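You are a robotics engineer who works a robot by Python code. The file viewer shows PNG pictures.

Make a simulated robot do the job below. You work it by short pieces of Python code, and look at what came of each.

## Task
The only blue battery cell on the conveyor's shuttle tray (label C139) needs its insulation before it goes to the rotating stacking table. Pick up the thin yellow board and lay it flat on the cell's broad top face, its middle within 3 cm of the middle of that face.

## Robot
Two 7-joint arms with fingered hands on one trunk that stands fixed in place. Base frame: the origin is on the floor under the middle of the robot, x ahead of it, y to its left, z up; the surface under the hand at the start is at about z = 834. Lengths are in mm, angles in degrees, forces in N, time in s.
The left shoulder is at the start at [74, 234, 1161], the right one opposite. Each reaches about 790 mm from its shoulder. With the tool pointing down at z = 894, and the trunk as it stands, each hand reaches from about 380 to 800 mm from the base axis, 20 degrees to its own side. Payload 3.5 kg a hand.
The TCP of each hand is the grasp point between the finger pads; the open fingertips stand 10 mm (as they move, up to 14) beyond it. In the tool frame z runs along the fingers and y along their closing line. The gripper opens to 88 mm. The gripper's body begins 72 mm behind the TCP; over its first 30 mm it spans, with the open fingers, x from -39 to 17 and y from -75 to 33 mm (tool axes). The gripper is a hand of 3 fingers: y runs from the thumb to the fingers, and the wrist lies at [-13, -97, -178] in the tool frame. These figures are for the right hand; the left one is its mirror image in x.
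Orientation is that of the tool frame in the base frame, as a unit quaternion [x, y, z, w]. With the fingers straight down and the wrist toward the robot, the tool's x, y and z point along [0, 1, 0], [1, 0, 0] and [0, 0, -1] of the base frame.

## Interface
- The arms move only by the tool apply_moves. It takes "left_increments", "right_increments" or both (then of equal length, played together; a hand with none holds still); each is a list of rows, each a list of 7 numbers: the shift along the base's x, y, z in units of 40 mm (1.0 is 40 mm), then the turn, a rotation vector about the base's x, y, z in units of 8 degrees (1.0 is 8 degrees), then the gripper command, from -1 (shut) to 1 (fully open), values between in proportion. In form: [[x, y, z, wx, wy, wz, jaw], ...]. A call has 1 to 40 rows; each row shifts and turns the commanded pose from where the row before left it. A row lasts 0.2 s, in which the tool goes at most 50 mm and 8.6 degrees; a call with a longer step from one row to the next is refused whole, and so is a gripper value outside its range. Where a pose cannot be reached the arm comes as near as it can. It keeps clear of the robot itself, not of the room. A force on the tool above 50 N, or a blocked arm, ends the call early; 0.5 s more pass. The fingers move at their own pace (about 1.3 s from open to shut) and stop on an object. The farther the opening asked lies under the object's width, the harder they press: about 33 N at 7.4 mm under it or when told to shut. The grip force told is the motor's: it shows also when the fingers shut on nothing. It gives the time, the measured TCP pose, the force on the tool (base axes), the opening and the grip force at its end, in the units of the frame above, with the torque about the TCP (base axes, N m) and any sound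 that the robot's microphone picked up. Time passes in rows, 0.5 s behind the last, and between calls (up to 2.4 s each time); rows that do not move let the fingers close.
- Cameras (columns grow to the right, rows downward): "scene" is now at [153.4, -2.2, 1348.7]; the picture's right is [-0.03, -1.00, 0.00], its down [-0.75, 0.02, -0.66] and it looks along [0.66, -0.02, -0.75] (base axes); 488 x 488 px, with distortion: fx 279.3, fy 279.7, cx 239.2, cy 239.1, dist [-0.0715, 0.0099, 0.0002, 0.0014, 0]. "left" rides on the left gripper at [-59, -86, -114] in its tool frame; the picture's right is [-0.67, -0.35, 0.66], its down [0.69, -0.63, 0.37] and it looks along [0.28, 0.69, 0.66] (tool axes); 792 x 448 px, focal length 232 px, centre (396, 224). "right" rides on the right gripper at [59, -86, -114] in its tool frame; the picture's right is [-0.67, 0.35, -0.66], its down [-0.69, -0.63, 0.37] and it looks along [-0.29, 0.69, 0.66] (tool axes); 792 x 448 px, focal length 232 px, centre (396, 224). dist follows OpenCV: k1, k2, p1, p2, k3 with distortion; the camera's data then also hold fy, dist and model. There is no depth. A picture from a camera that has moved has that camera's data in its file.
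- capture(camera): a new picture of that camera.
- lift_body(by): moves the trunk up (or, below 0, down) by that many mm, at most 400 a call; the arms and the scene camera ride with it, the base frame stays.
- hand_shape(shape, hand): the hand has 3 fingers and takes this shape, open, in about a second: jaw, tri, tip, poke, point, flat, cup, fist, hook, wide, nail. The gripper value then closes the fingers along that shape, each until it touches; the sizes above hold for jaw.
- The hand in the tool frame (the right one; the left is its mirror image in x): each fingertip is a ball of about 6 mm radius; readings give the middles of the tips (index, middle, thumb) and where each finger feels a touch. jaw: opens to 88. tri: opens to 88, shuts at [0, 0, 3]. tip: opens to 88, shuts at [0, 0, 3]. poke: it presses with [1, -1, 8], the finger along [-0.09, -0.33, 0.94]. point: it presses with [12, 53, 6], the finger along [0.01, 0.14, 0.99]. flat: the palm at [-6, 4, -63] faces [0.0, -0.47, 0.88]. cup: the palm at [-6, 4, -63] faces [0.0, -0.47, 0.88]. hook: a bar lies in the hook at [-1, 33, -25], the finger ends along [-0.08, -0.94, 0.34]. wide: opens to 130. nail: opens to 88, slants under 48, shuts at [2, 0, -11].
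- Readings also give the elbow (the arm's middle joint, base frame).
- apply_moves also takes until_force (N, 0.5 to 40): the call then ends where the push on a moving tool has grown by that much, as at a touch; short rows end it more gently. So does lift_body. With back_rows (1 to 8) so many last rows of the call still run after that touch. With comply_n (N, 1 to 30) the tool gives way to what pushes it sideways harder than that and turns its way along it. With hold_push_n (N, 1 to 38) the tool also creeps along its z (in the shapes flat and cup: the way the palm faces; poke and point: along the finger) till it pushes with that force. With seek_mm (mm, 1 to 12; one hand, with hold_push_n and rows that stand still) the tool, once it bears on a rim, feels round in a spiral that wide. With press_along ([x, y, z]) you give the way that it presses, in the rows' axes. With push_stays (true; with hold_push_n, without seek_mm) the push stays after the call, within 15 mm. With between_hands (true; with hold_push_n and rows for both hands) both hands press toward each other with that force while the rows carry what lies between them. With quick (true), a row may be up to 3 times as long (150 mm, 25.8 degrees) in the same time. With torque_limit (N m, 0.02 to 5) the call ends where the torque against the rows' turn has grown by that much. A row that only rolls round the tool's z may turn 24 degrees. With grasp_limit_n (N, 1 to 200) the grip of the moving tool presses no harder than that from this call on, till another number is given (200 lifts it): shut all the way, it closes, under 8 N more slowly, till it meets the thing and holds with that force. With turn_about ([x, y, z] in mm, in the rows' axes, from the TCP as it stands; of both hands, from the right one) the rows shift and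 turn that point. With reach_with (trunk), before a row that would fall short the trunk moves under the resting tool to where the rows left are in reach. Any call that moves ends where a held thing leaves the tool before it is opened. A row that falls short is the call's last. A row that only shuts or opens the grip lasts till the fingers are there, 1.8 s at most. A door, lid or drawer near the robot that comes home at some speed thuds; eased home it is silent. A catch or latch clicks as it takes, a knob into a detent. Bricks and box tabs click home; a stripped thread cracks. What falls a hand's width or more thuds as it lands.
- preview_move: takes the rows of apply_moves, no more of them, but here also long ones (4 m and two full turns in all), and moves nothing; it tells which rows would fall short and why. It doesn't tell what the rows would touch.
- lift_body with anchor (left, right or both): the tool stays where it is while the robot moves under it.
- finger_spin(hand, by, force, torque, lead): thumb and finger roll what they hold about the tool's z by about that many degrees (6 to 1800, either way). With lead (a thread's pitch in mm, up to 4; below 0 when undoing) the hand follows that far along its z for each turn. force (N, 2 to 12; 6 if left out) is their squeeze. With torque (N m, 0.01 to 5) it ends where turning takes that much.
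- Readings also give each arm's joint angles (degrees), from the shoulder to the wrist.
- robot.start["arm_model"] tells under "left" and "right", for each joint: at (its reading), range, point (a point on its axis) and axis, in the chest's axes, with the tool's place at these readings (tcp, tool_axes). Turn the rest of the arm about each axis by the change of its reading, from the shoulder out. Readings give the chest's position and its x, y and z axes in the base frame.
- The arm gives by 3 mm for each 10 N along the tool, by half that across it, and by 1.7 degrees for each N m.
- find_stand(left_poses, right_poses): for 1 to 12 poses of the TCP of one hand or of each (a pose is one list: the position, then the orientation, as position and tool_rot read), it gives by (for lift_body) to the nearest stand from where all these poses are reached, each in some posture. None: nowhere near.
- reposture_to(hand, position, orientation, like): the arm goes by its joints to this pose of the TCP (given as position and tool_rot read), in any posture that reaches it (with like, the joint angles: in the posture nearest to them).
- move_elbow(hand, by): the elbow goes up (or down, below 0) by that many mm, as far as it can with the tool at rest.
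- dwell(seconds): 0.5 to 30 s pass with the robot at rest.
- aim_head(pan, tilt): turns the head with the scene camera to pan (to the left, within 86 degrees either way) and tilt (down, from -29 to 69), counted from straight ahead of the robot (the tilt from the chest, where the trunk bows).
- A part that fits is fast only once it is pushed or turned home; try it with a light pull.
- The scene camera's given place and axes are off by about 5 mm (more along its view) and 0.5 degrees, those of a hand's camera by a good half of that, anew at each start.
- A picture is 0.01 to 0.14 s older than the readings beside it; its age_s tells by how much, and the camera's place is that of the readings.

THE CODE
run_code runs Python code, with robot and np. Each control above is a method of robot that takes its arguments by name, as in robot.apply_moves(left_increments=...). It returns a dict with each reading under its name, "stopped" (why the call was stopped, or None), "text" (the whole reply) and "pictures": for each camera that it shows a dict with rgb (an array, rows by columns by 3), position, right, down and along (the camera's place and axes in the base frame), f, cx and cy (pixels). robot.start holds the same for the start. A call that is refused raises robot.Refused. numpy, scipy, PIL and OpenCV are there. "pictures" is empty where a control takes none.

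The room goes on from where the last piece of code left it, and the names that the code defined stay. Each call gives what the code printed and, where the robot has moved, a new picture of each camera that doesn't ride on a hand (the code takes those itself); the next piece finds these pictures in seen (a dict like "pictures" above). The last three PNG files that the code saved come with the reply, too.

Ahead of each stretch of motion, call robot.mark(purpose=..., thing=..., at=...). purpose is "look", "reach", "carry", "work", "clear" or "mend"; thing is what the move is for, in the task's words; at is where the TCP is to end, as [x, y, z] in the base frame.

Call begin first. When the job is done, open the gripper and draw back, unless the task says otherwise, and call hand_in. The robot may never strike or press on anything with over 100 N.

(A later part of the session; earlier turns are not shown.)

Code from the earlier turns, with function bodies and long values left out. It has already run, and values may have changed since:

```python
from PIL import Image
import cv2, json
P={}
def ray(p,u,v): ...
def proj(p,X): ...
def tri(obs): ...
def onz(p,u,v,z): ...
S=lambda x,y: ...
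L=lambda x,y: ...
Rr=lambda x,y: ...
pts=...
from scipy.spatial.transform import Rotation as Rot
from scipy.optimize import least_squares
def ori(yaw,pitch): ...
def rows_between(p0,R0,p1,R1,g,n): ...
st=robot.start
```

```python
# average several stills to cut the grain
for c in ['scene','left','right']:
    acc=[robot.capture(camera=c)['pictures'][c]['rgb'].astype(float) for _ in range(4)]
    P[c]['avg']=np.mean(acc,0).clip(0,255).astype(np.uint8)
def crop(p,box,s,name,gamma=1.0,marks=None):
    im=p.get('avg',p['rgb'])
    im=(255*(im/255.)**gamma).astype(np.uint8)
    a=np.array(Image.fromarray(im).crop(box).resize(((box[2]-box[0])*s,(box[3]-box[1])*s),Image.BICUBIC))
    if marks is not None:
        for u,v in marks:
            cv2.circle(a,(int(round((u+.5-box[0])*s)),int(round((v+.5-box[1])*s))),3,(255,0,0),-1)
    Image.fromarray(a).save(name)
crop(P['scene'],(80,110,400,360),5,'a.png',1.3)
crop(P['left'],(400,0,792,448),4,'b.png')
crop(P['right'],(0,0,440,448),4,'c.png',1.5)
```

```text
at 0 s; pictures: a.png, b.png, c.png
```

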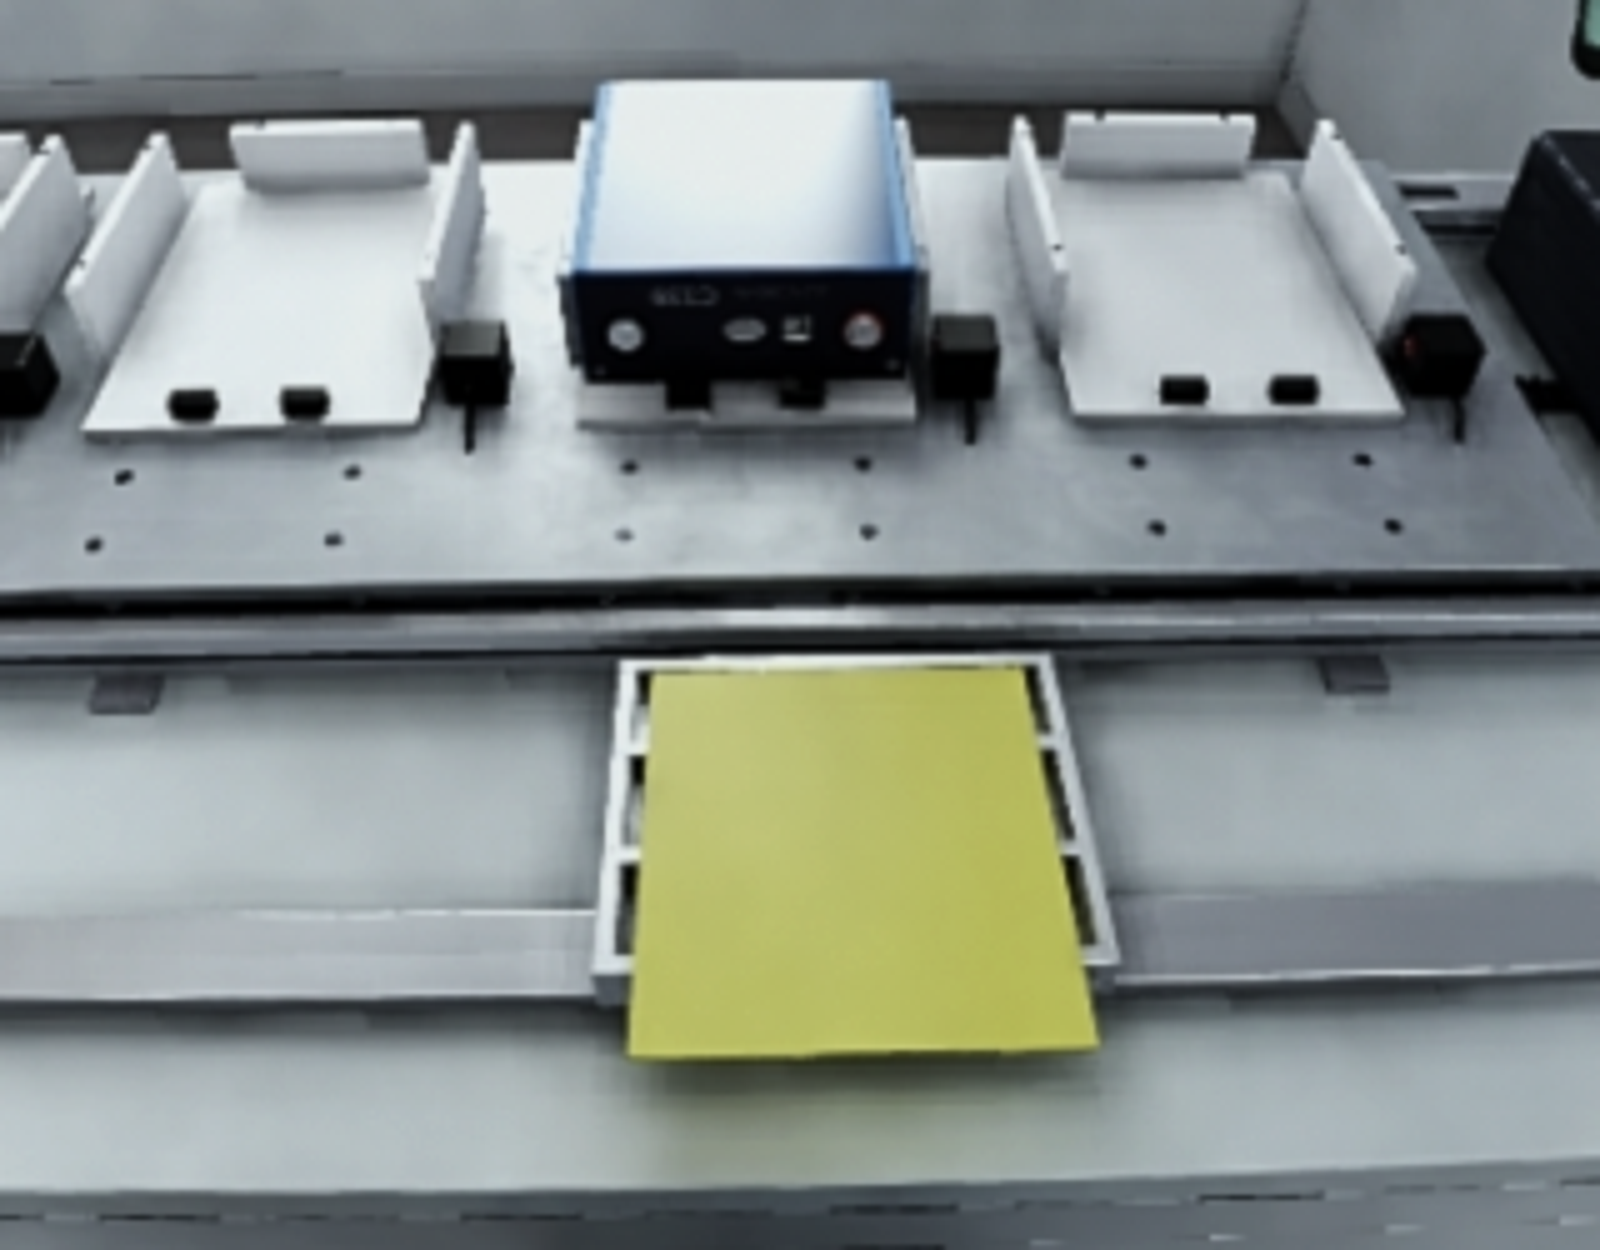

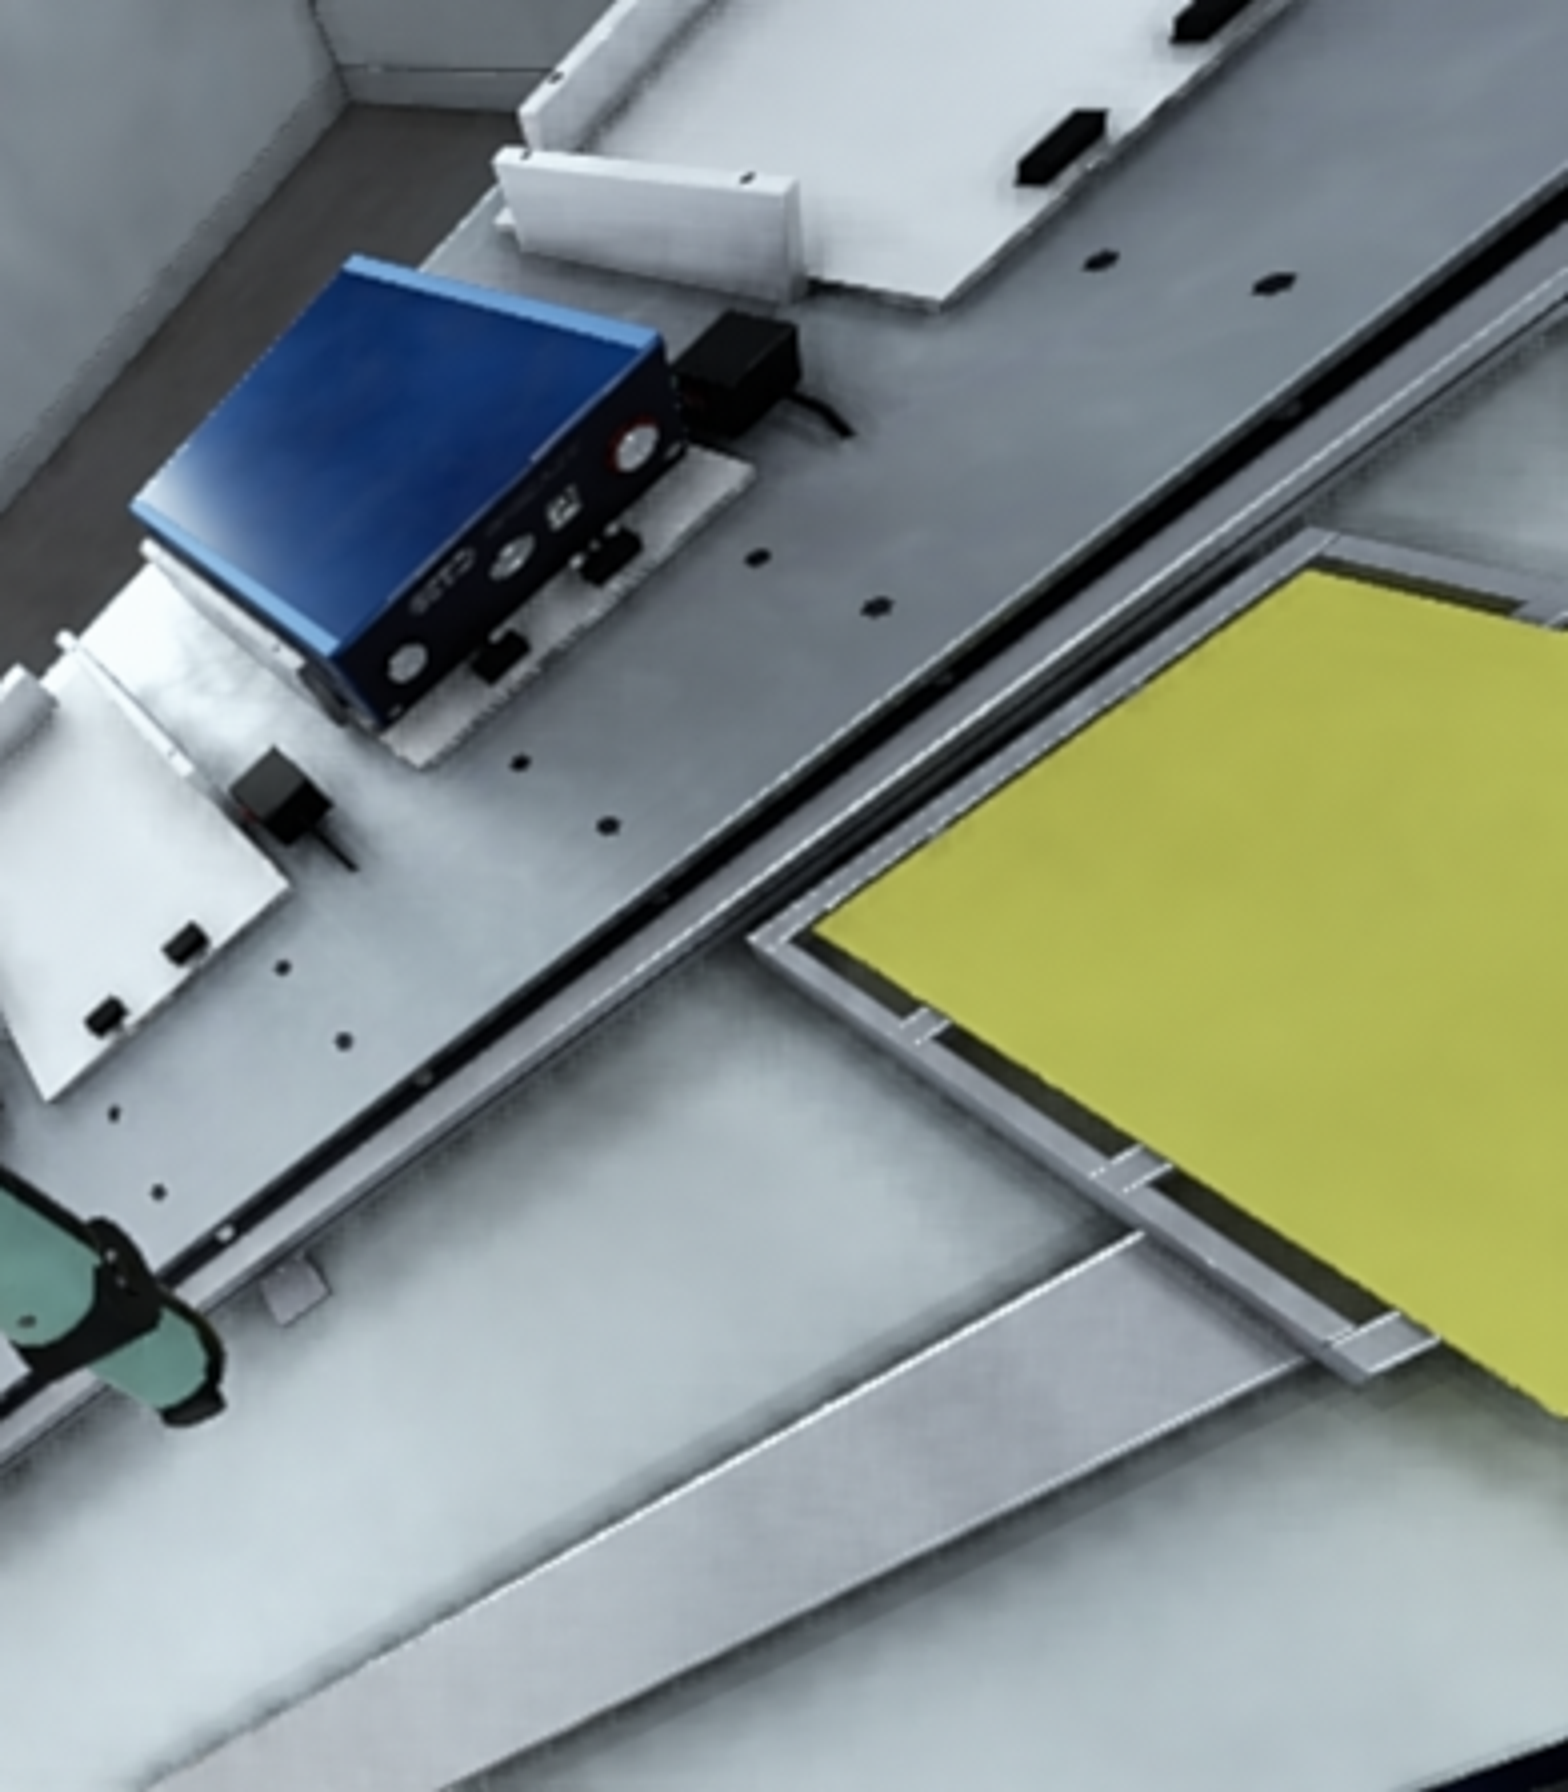

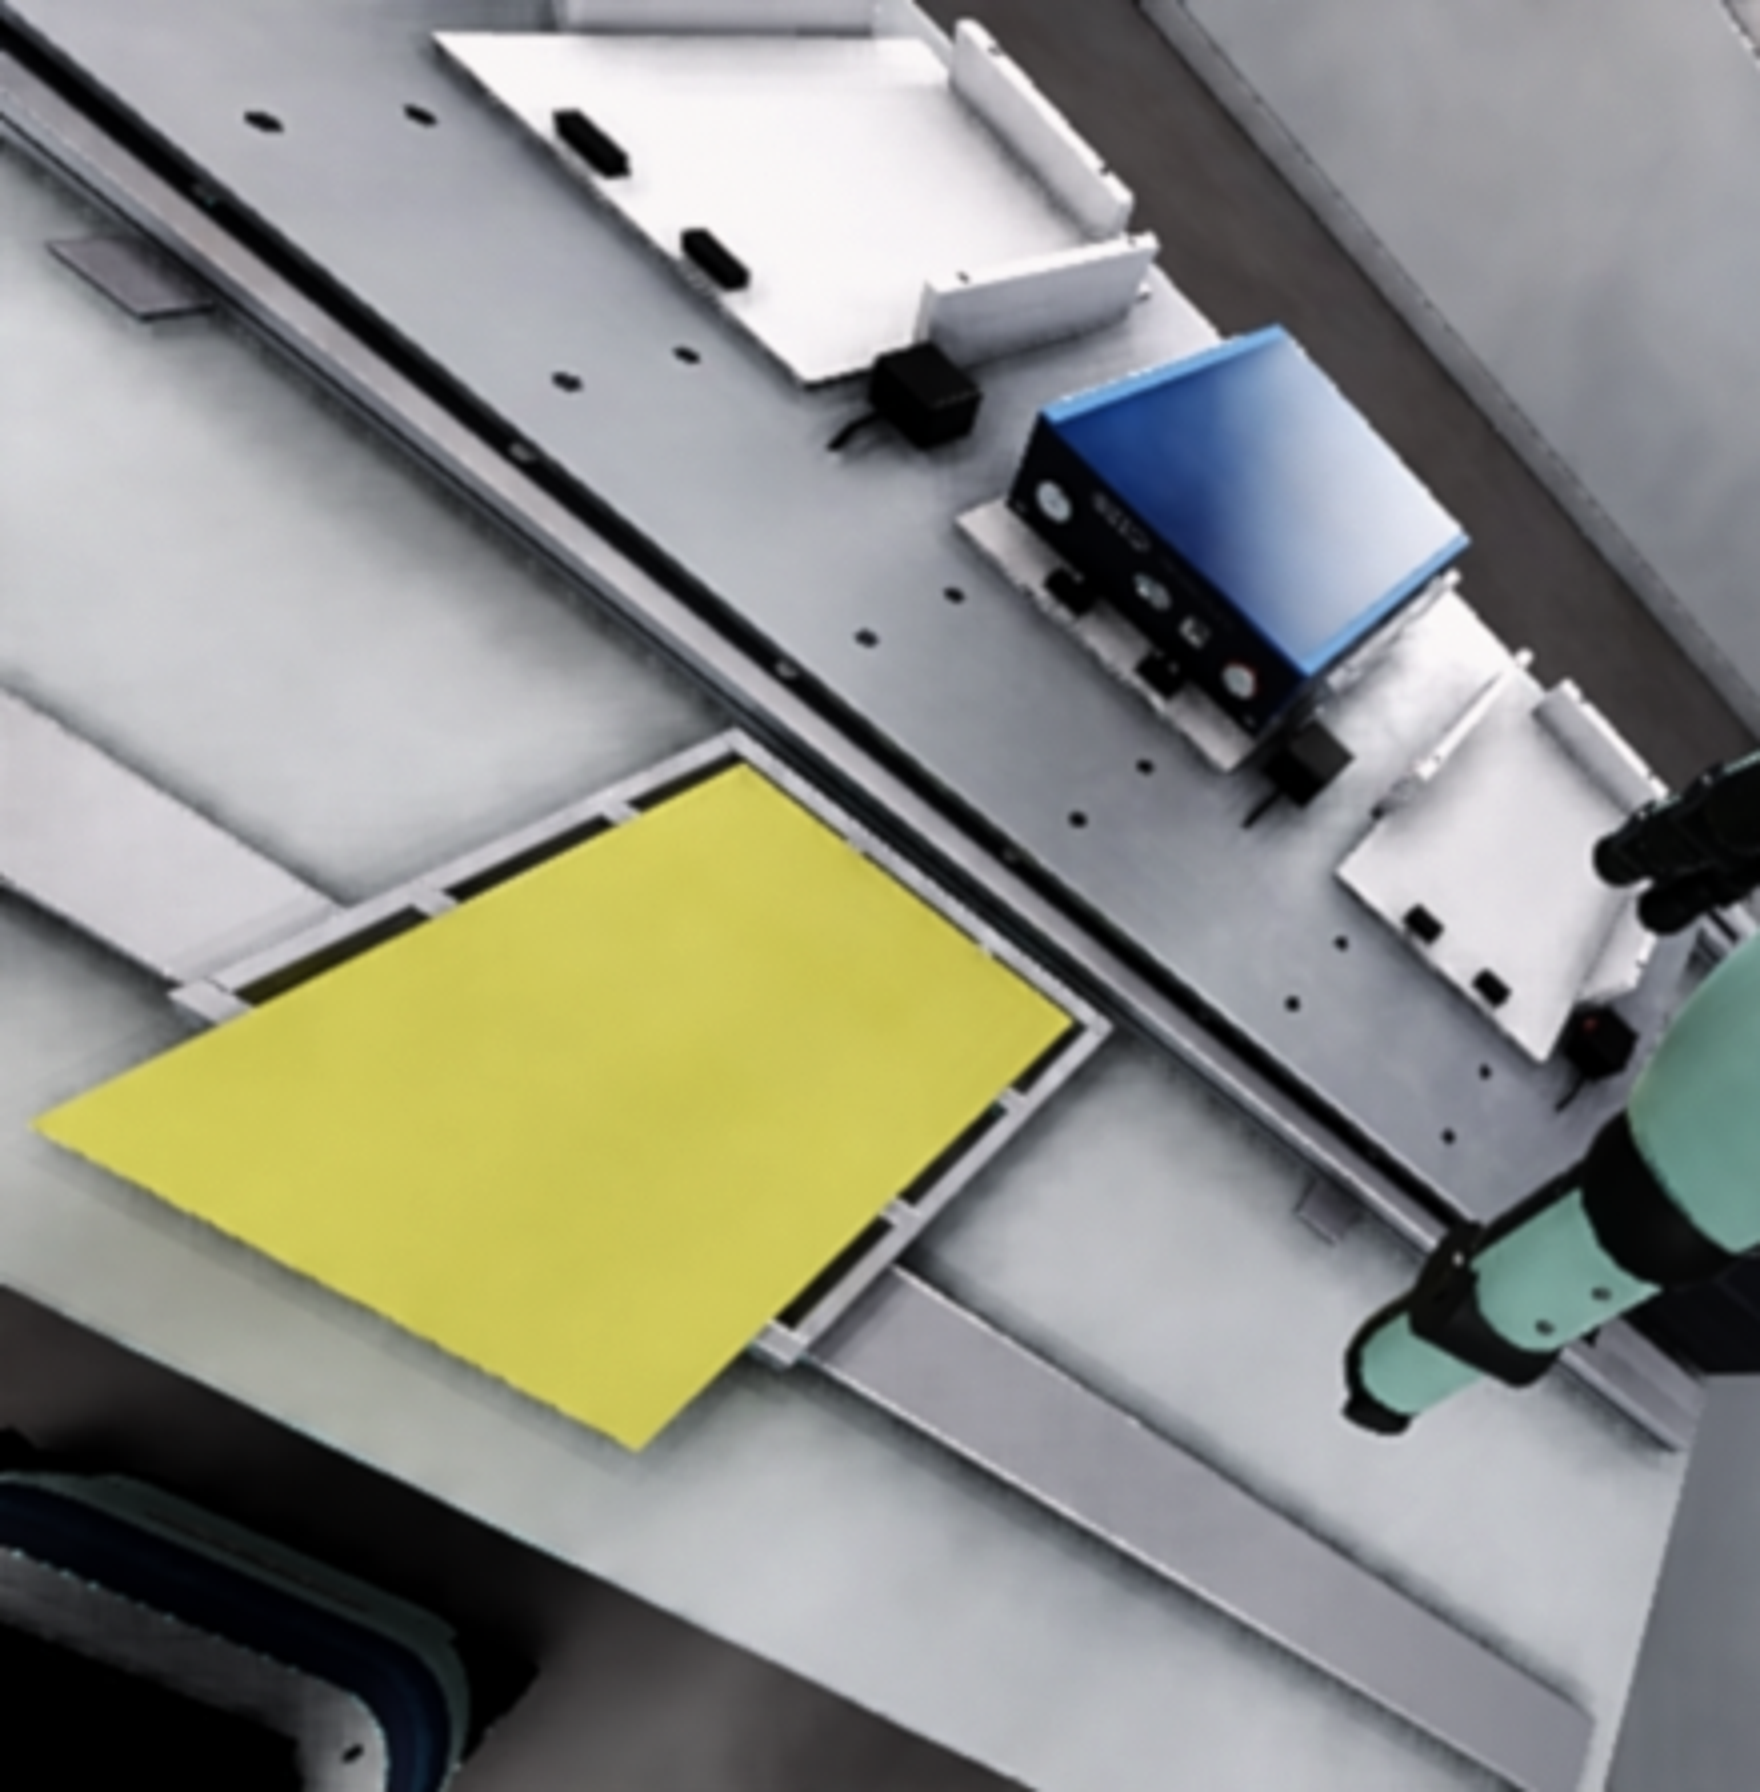

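```python
S=lambda x,y:('scene',80+x/5-.5,110+y/5-.5)
L=lambda x,y:('left',400+x/4-.5,y/4-.5)
Rr=lambda x,y:('right',x/4-.5,y/4-.5)
OB={
'hn0':[S(94,544),L(158,1192),Rr(263,121)],'hf0':[S(124,477),L(114,1113),Rr(420,115)],
'hn1':[S(334,539),L(344,1041),Rr(567,381)],'hf1':[S(352,471),L(283,967),Rr(686,354)],
'hn2':[S(624,535),L(608,825),Rr(866,637)],'hf2':[S(629,466),L(520,762),Rr(954,595)],
'hn3':[S(868,531),L(877,606),Rr(1078,819)],'hf3':[S(863,463),L(757,557),Rr(1145,766)],
'hn4':[S(1157,527),L(1274,283),Rr(1293,1003)],'hf4':[S(1138,460),L(1101,260),Rr(1342,943)],
'hn5':[S(1393,526),Rr(1448,1136)],'hf5':[S(1363,459),Rr(1485,1072)],
'b_FL':[S(652,671),L(811,929),Rr(744,762)],'b_FR':[S(1023,666),L(1310,569),Rr(1076,1022)],
'b_NL':[S(628,1056),Rr(30,1127)],'b_NR':[S(1100,1047),Rr(638,1452)],
'r_FL':[S(619,660),L(748,938),Rr(733,728)],'r_FR':[S(1051,654),L(1310,527),Rr(1112,1027)],
'r_NL':[S(592,973),L(1368,1375),Rr(168,993)],'r_NR':[S(1120,963),Rr(795,1356)],
'c_FL':[S(598,81),L(131,505),Rr(1279,325)],'c_FR':[S(889,80),L(353,254),Rr(1471,541)],
'c_NL':[S(572,271),L(332,660),Rr(1040,411)],'c_NR':[S(918,268),L(660,331),Rr(1308,678)],
't_L':[S(625,333),L(407,663),Rr(1053,500)],'t_R':[S(862,331),L(636,447),Rr(1240,680)],
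'tab1':[S(90,713),L(285,1326),Rr(48,244)],'tab2':[S(152,712),L(331,1292),Rr(143,319)],
'tab3':[S(1328,692),Rr(1297,1212)],'tab4':[S(1390,690),Rr(1333,1243)],
}
planes={'h':[k for k in OB if k[0]=='h'],'b':[k for k in OB if k[:2]=='b_'],'r':[k for k in OB if k[:2]=='r_'],'c':[k for k in OB if k[:2]=='c_'],'tab':[k for k in OB if k[:3]=='tab']}
def adj(p,d):
    R=Rot.from_rotvec(d[3:],degrees=True);q=dict(p)
    q['position']=p['position']+d[:3]
    for k in('right','down','along'):q[k]=R.apply(p[k])
    return q
cams=['scene','left','right'];keys=list(OB)
X0=np.array([tri([(P[c],u,v) for c,u,v in OB[k]])[0] for k in keys])
def res(x):
    C={c:adj(P[c],x[6*i:6*i+6]) for i,c in enumerate(cams)}
    X=dict(zip(keys,x[18:].reshape(-1,3)));r=[]
    for i,c in enumerate(cams):
        s=1 if c=='scene' else .6
        r+=list(x[6*i:6*i+3]/(3.5*s))+list(x[6*i+3:6*i+6]/(.35*s))
    for k in keys:
        for c,u,v in OB[k]: r+=list((proj(C[c],X[k])[0]-[u,v])/(.25 if k[0]=='h' else .5))
    for ks in planes.values():
        z=np.array([X[k][2] for k in ks]);r+=list((z-z.mean())/.3)
    return np.array(r)
sol=least_squares(res,np.r_[np.zeros(18),X0.ravel()],loss='soft_l1')
print(sol.cost,sol.x[:18].reshape(3,6).round(2))
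C={c:adj(P[c],sol.x[6*i:6*i+6]) for i,c in enumerate(cams)}
X=dict(zip(keys,sol.x[18:].reshape(-1,3)))
for k in keys: print(k,X[k].round(1))
for z in (810,820,834):
    print(z,'edge',onz(C['scene'],*S(800,1185)[1:],z),onz(C['right'],*Rr(0,1283)[1:],z),onz(C['right'],*Rr(1040,1790)[1:],z),onz(C['left'],*L(1420,1790)[1:],z))
    print(z,'rail',onz(C['scene'],*S(400,912)[1:],z),onz(C['right'],*Rr(0,686)[1:],z),onz(C['right'],*Rr(900,1268)[1:],z),onz(C['left'],*L(1140,1235)[1:],z))
```

```text
61.15280003261134 [[ 2.51  6.54 -2.33 -0.27 -0.67 -0.15]
 [-0.77  0.57  2.11 -0.09 -0.07  0.14]
 [-0.01 -2.7  -0.85  0.09 -0.18 -0.05]]
hn0 [651.  331.7 877.4]
hf0 [700.7 331.8 877.5]
hn1 [651.1 212.7 877.4]
hf1 [700.8 213.  877.5]
hn2 [651.2  71.  877.4]
hf2 [701.   70.9 877.5]
hn3 [651.2 -48.4 877.4]
hf3 [701.1 -48.4 877.5]
hn4 [ 651.1 -190.7  877.5]
hf4 [ 701.2 -190.9  877.5]
hn5 [ 650.9 -309.7  877.4]
hf5 [ 701.1 -310.1  877.5]
b_FL [578.6  55.3 860. ]
b_FR [ 578.  -116.4  860.1]
b_NL [379.9  58.6 860.2]
b_NR [ 380.  -117.3  860.2]
r_FL [588.5  70.8 860.2]
r_FR [ 588.1 -129.2  860.1]
r_NL [416.7  70.7 860.5]
r_NR [ 421.1 -132.1  860.3]
c_FL [960.4  97.3 955.9]
c_FR [960.6 -75.6 955.9]
c_NL [758.1  96.5 955.9]
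c_NR [759.8 -74.8 955.8]
t_L [753.6  72.9 921.4]
t_R [753.9 -49.6 921.1]
tab1 [580.4 328.1 834.1]
tab2 [580.8 297.7 834.1]
tab3 [ 581.  -270.3  834.1]
tab4 [ 580.1 -299.2  834.1]
810 edge [357.4  -6.4 810. ] [347.3  43.2 810. ] [ 347.8 -321.2  810. ] [344.3 133.  810. ]
810 rail [482.6 167.2 810. ] [467.  202.4 810. ] [ 467.4 -139.7  810. ] [461.9  64.9 810. ]
820 edge [353.7  -6.2 820. ] [348.1  40.2 820. ] [ 348.6 -317.3  820. ] [346.5 133.5 820. ]
820 rail [476.5 164.1 820. ] [465.6 196.4 820. ] [ 465.9 -139.2  820. ] [461.7  66.8 820. ]
834 edge [348.4  -6.  834. ] [349.2  36.  834. ] [ 349.7 -311.8  834. ] [349.6 134.2 834. ]
834 rail [468.  159.9 834. ] [463.5 188.  834. ] [ 463.9 -138.5  834. ] [461.4  69.5 834. ]
at 0 s; pictures: none, as the robot has not moved
```

```python
def rows_long(p0,R0,p1,R1,g,n):
    dp=(np.array(p1,float)-p0)/40/n
    rv=(R1*R0.inv()).as_rotvec(degrees=True);a=np.linalg.norm(rv)
    w=-rv/a*(360-a)/8/n
    return [list(dp)+list(w)+[g] for _ in range(n)]
for hand,sg in (('right',1),('left',-1)):
    p0=np.array(st[hand+'_position']);R0=Rot.from_quat(st[hand+'_tool_rot'])
    for yaw in (5,20):
        R1=ori(sg*yaw,15)
        r=robot.preview_move(**{hand+'_increments':rows_long(p0,R0,[350,-30,875],R1,-.6,28)})
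        print(hand,yaw,r['text'])
for hand,sg in (('right',1),('left',-1)):
    for yaw in (0,10,20,30):
        Q=lambda pit:list(ori(sg*yaw,pit).as_quat())
        poses=[[350,-30,870]+Q(15),[394,-30,860]+Q(15),[420,-25,960]+Q(-10),[752,11,990]+Q(-10),[752,11,956]+Q(0),[760,11,956]+Q(-10)]
        print(hand,yaw,robot.find_stand(**{hand+'_poses':poses}).get('by'),robot.find_stand(**{hand+'_poses':poses[3:]}).get('by'))
```

```text
right 5 every row is in reach
right fingertips at the last pose, as now bent (base frame): [[339.0, -37.0, 829.0], [338.0, -23.0, 828.0], [363.0, -30.0, 925.0]]
right 20 every row is in reach
right fingertips at the last pose, as now bent (base frame): [[341.0, -39.0, 829.0], [337.0, -26.0, 828.0], [362.0, -26.0, 925.0]]
left 5 every row is in reach
left fingertips at the last pose, as now bent (base frame): [[338.0, -26.0, 828.0], [338.0, -40.0, 826.0], [362.0, -33.0, 924.0]]
left 20 every row is in reach
left fingertips at the last pose, as now bent (base frame): [[340.0, -23.0, 828.0], [336.0, -36.0, 826.0], [362.0, -36.0, 924.0]]
right 0 None -200.0
right 10 None -200.0
right 20 0.0 -200.0
right 30 0.0 -200.0
left 0 -100.0 -200.0
left 10 -100.0 -200.0
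left 20 -100.0 -200.0
left 30 0.0 -200.0
at 0 s; pictures: scene
```

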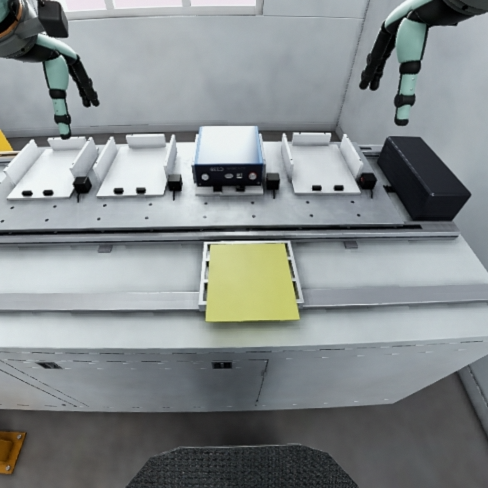

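```python
def seg(a,b,g,n=1): return rows_between(np.array(a[0],float),a[1],b[0],b[1],g,n)
for hand,sg in (('left',-1),('right',1)):
  p0=np.array(st[hand+'_position']);R0=Rot.from_quat(st[hand+'_tool_rot'])
  for yaw in (10,20,30):
    O=lambda pit:ori(sg*yaw,pit)
    W=[([340,-30-sg*15,885],O(15)),([394,-30,860],O(15)),([410,-27,930],O(-5)),([560,-10,1010],O(-10)),([700,6,1010],O(-10)),([750,11,985],O(-5)),([750,11,956],O(0)),([765,11,962],O(0))]
    rows=rows_long(p0,R0,W[0][0],W[0][1],-.6,24)
    for a,b in zip(W[:-1],W[1:]): rows+=seg(a,b,-.6,2)
    r=robot.preview_move(**{hand+'_increments':rows})
    print(hand,yaw,r['text'].split('\n')[0])
```

```text
left 10 every row is in reach
left 20 every row is in reach
left 30 every row is in reach
right 10 every row is in reach
right 20 right hand would fall short: row 15, 16, 17, 18, 19, 20, 21, 22, 23, 24, 25, 26, 27, 28, 29, 30, 31, 32 (row 15: joint 1, 3, 4 at its end (1 is at the shoulder); short by 11.0 mm and 5.0 degrees; another posture of the arm reaches the last pose; with reach_with the robot looks for a place from which the rows are in reach)
right 30 right hand would fall short: row 12, 13, 14, 15, 16, 17, 18, 19, 20, 21, 22, 23, 24, 25, 26, 27 (row 12: joint 4, 6 at its end (1 is at the shoulder); short by 6.0 mm and 3.0 degrees; another posture of the arm reaches the last pose; with reach_with the robot looks for a place from which the rows are in reach)
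at 0 s; pictures: scene
```

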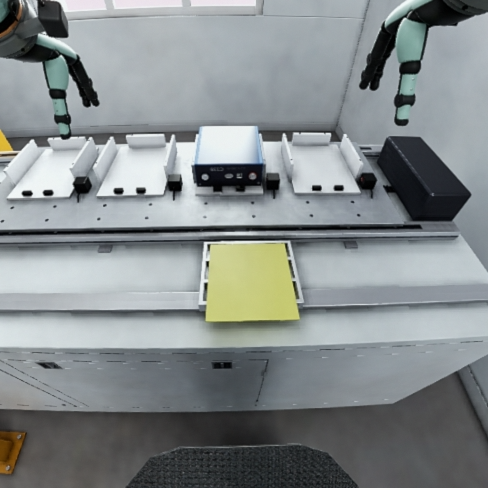

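```python
YAW=-15
O=lambda pit:ori(YAW,pit)
p0=np.array(st['left_position']);R0=Rot.from_quat(st['left_tool_rot'])
p1=np.array([345,-17,874.]);R1=O(15)
n=27
w=np.ones(n);w[:2]=[.35,.7];w[-3:]=[.8,.55,.3];w/=w.sum()
rv=(R1*R0.inv()).as_rotvec(degrees=True);a=np.linalg.norm(rv);rv=-rv/a*(360-a)
print(rv,np.linalg.norm(rv)*w.max())
gs=np.interp(np.arange(n),[0,6,22,n],[1,1,-.57,-.57])
rows=[list((p1-p0)*wi/40)+list(rv*wi/8)+[float(g)] for wi,g in zip(w,gs)]
pv=robot.preview_move(left_increments=rows);print(pv['text'])
def show(r,h='left'):
    print('stopped',r['stopped'],'t',r.get('time'))
    for k in r:
        if k.startswith(h) or k.startswith('chest p') or 'sound' in k: print(' ',k,r[k])
def snap():
    D={}
    for c in ['scene','left','right']: D[c]=robot.capture(camera=c)['pictures'][c]
    return D
if pv['text'].startswith('every row'):
    robot.mark(purpose='reach',thing='thin yellow board',at=[394,-30,860])
    r=robot.apply_moves(left_increments=rows);show(r)
    D1=snap()
    crop(D1['left'],(0,0,792,448),2,'a.png');crop(D1['right'],(0,148,400,448),4,'b.png');crop(D1['scene'],(100,220,360,480),5,'c.png')
```

```text
[ 116.49690736  -15.25335966 -151.79347698] 7.771323773319819
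every row is in reach
left fingertips at the last pose, as now bent (base frame): [[335.0, -10.0, 827.0], [332.0, -23.0, 825.0], [357.0, -21.0, 923.0]]
stopped None t 6.0
  left_position [344.4, -17.6, 872.9]
  left_tool_rot [-0.484, 0.629, -0.482, 0.372]
  left_ft_force [0.6, 0.3, 0.0]
  left_torque [-0.01, 0.01, 0.0]
  left_width 19.2
  left_grip_force 0.0
  left_shape jaw
  left_fingertips [[-5.6, 16.7, 4.0], [8.8, 15.6, 4.2], [-0.1, -16.2, 2.0]]
  left_joint angles [77.7, 20.7, -94.1, 131.4, 70.4, -126.6, -23.4]
  left_elbow [355.6, 244.9, 1049.6]
  left joints allow a turn about the tool's z of [60.0, -190.0]
  chest position [15.1, -0.5, 1148.4]
at 6 s; pictures: scene, a.png, b.png, c.png
```

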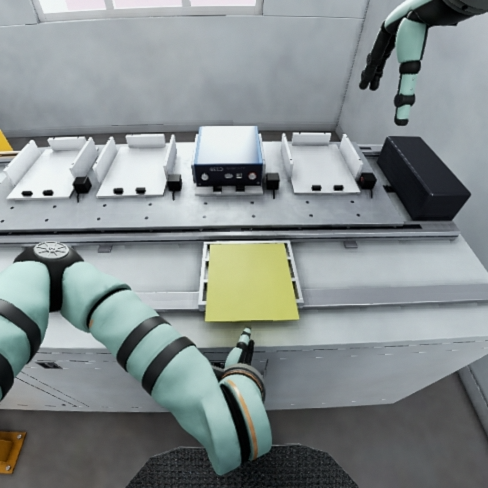

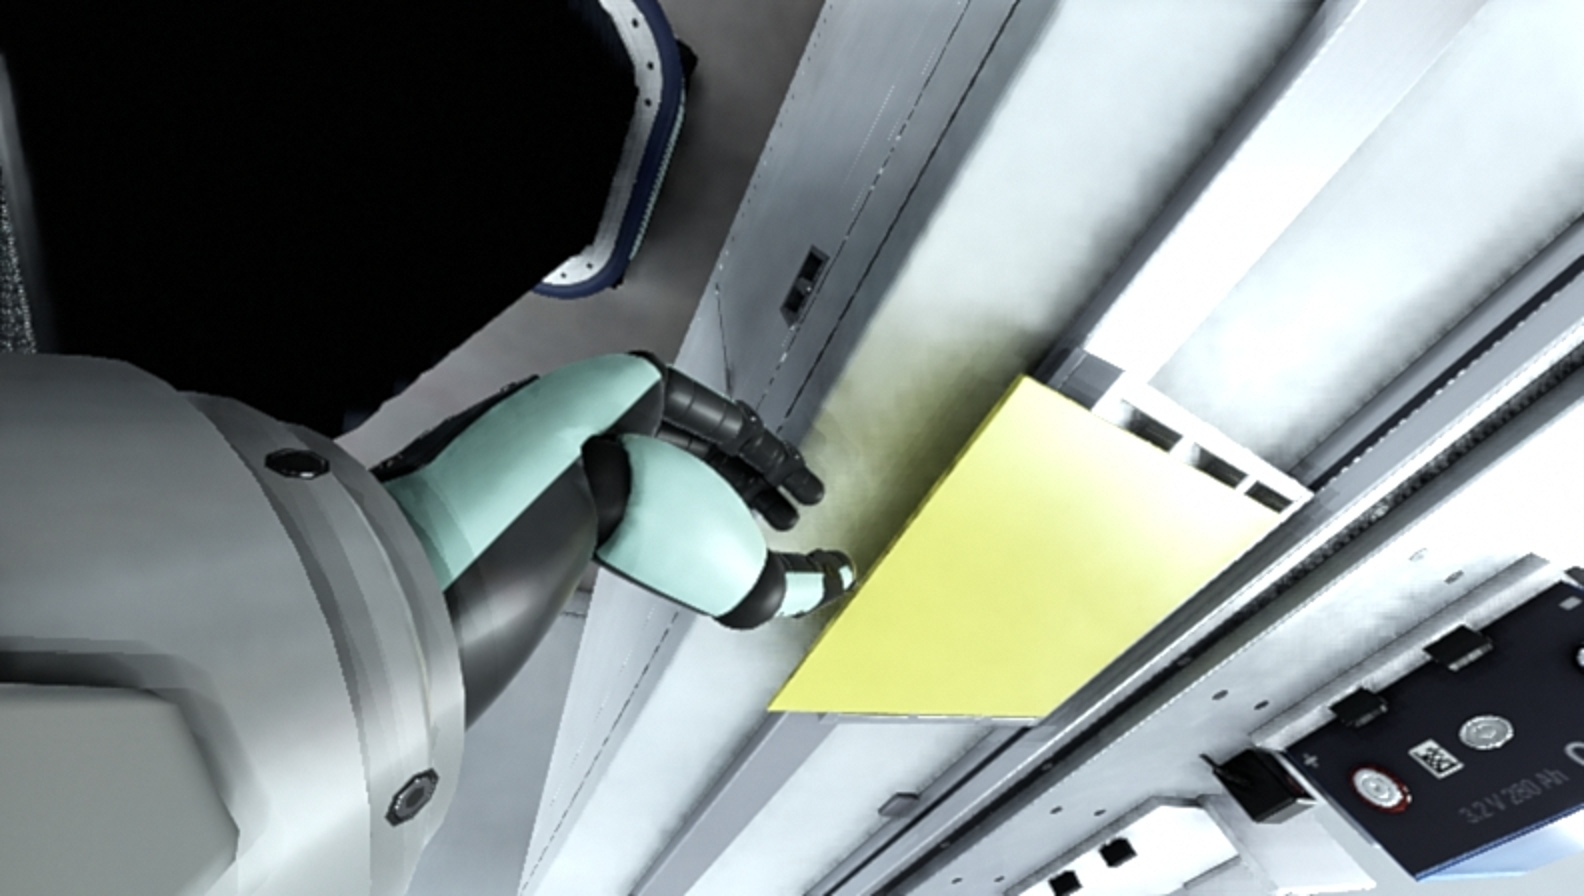

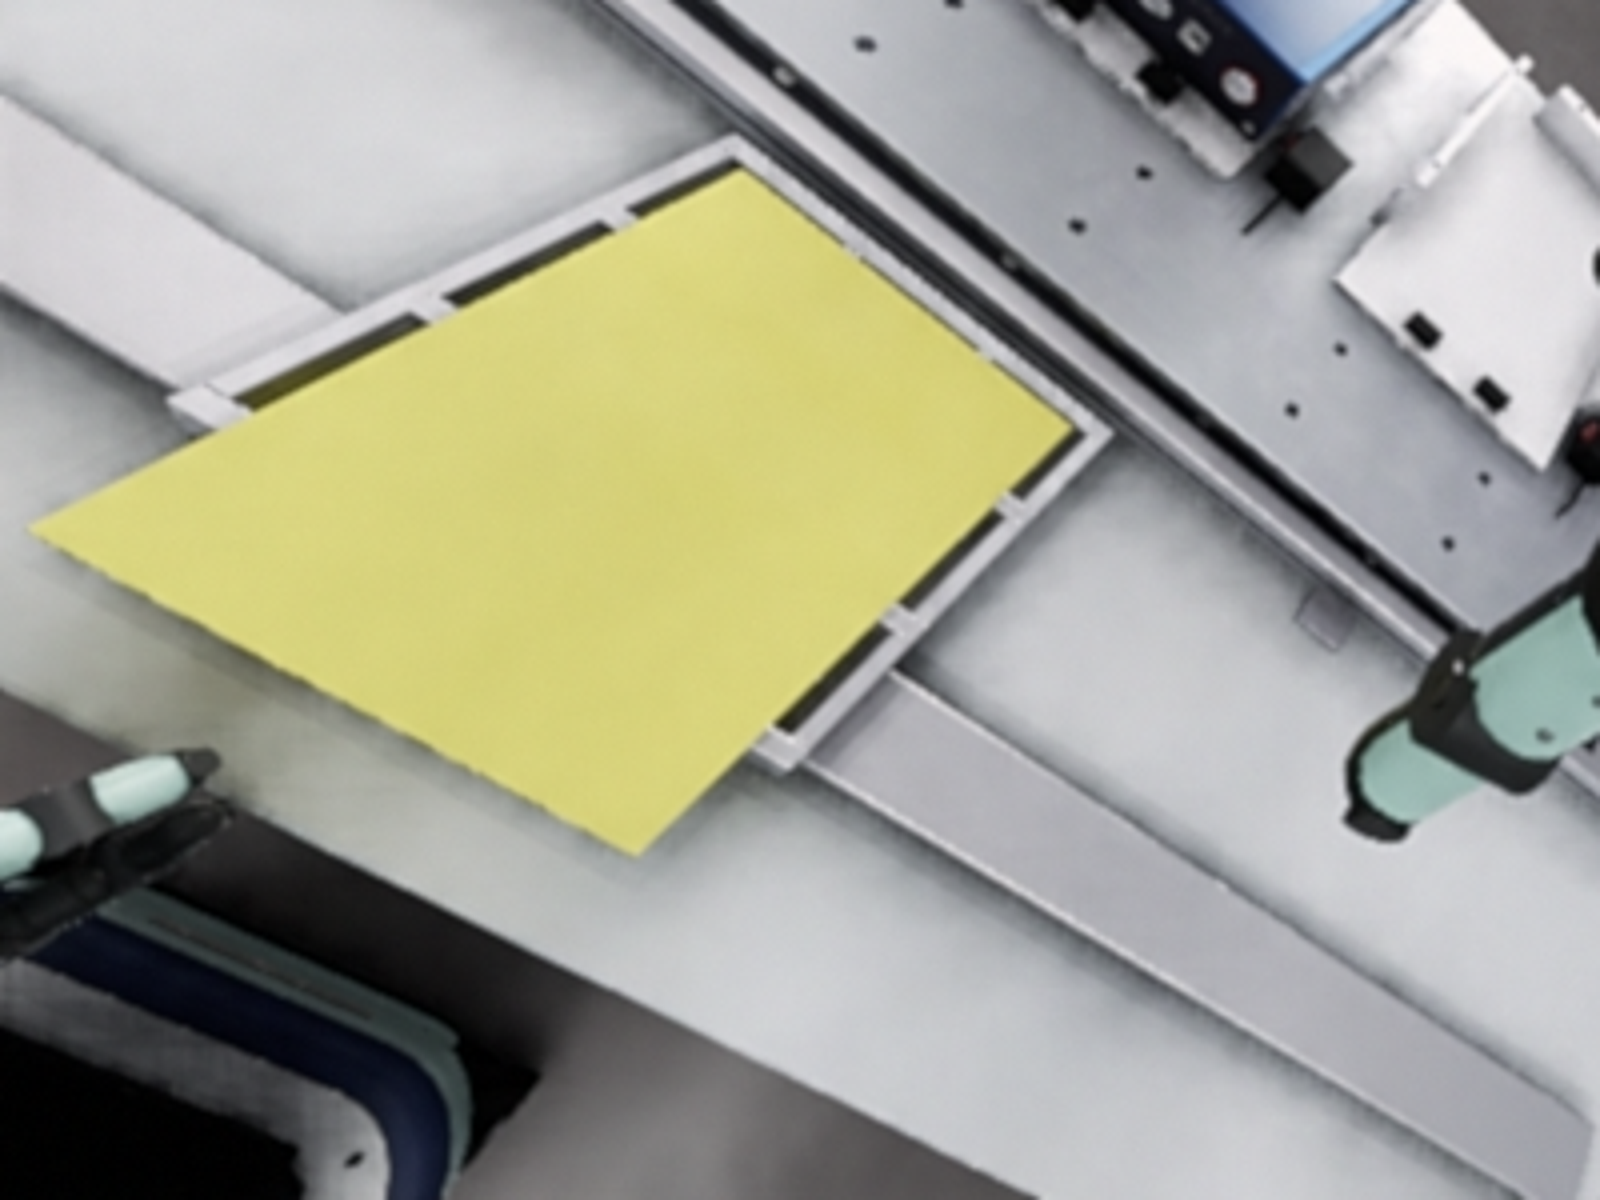

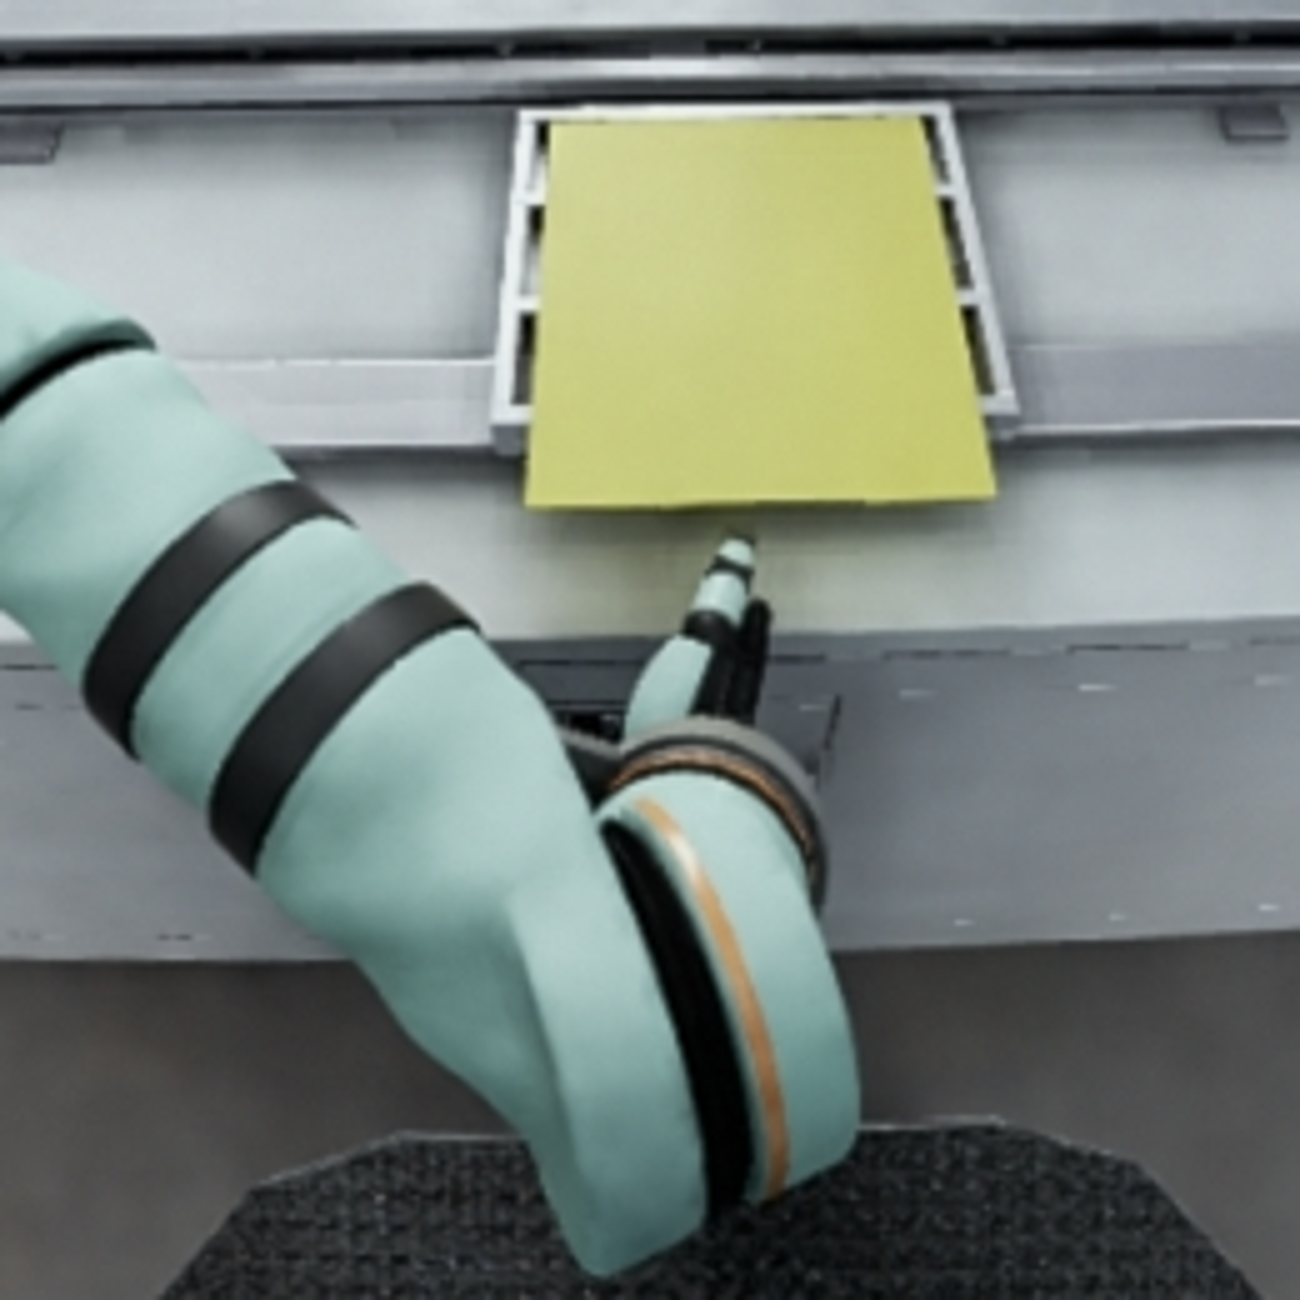

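```python
pl=D1['left'];print({k:v for k,v in pl.items() if k!='rgb'})
tp=np.array(r['left_position']);TR=Rot.from_quat(r['left_tool_rot'])
tips=tp+TR.apply(np.array(r['left_fingertips']));print(tips)
mk=proj(pl,np.r_[tips,[X[k] for k in('b_FL','b_FR','b_NL','b_NR','r_FL','r_NL')]])-.5
crop(pl,(310,160,530,380),7,'a.png',0.8,marks=mk)
crop(pl,(480,160,680,380),7,'b.png',1.5,marks=mk)
L2=lambda x,y:(pl,x/2-.5,y/2-.5)
for k,xy in {'b_NL':(1021,375),'b_NR':(768,711),'b_FL':(1287,517),'b_FR':(1040,717),'t_R':(1381,789)}.items():
    print(k,tri([L2(*xy)]+[(C[c],u,v) for c,u,v in OB[k]]),onz(*L2(*xy),860.5))
# lower finger outline, taken in the plane of the index finger
def on_toolx(p,u,v,xt):
    o,d=ray(p,u,v);o=TR.inv().apply(o-tp);d=TR.inv().apply(d);return (o+d*(xt-o[0])/d[0]).round(1)
for nm,xy in {'tip':(808,489),'dip':(783,463),'pip':(742,428),'mcp':(668,392),'pip out':(745,402),'mcp out':(650,352),'prox out':(700,380),'dip out':(795,447),'dip in':(770,480)}.items():
    print(nm,on_toolx(*L2(*xy),-6),on_toolx(*L2(*xy),-10))
```

```text
{'position': array([275.7,  62.7, 984.7]), 'right': array([0.8721, 0.4599, 0.1671]), 'down': array([ 0.3215, -0.7959,  0.5129]), 'along': array([ 0.369 , -0.3936, -0.842 ]), 'f': 231.5, 'cx': 396.0, 'cy': 224.0, 'age_s': 0.023}
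[[345.38802145 -12.04418177 855.74171636]
 [342.17548583 -26.09083704 856.73221651]
 [350.34531638 -19.08748107 888.02913128]]
b_NL (array([381.5,  56.4, 868.1]), [1.8, 3.0, 1.6]) [385.9  56.8 860.5]
b_NR (array([ 380.9, -117. ,  869.6]), [1.3, 2.0, 0.8]) [ 387.3 -129.7  860.5]
b_FL (array([581.1,  56.4, 853.3]), [2.6, 2.1, 2.2, 0.5]) [560.   58.5 860.5]
b_FR (array([ 581.3, -118.9,  851.4]), [3.0, 2.8, 2.7, 1.2]) [ 553.6 -103.2  860.5]
t_R (array([759. , -49.9, 915.4]), [2.6, 1.8, 2.8, 1.0]) [1116.  -130.6  860.5]
tip [-6.  19.5  5.9] [-10.   11.8  -2.8]
dip [-6.  29.4 -2.5] [-10.   21.  -10.7]
pip [ -6.   39.8 -19. ] [-10.   30.6 -26. ]
mcp [ -6.   37.2 -51. ] [-10.   28.2 -55.5]
pip out [-6.  64.8 -8.1] [-10.   53.7 -15.8]
mcp out [ -6.   59.5 -53.9] [-10.   48.8 -58.2]
prox out [ -6.   60.5 -32.4] [-10.   49.7 -38.4]
dip out [-6.  48.6 14.4] [-10.   38.7   5. ]
dip in [ -6.   13.7 -16.5] [-10.    6.4 -23.6]
at 6 s; pictures: a.png, b.png
```

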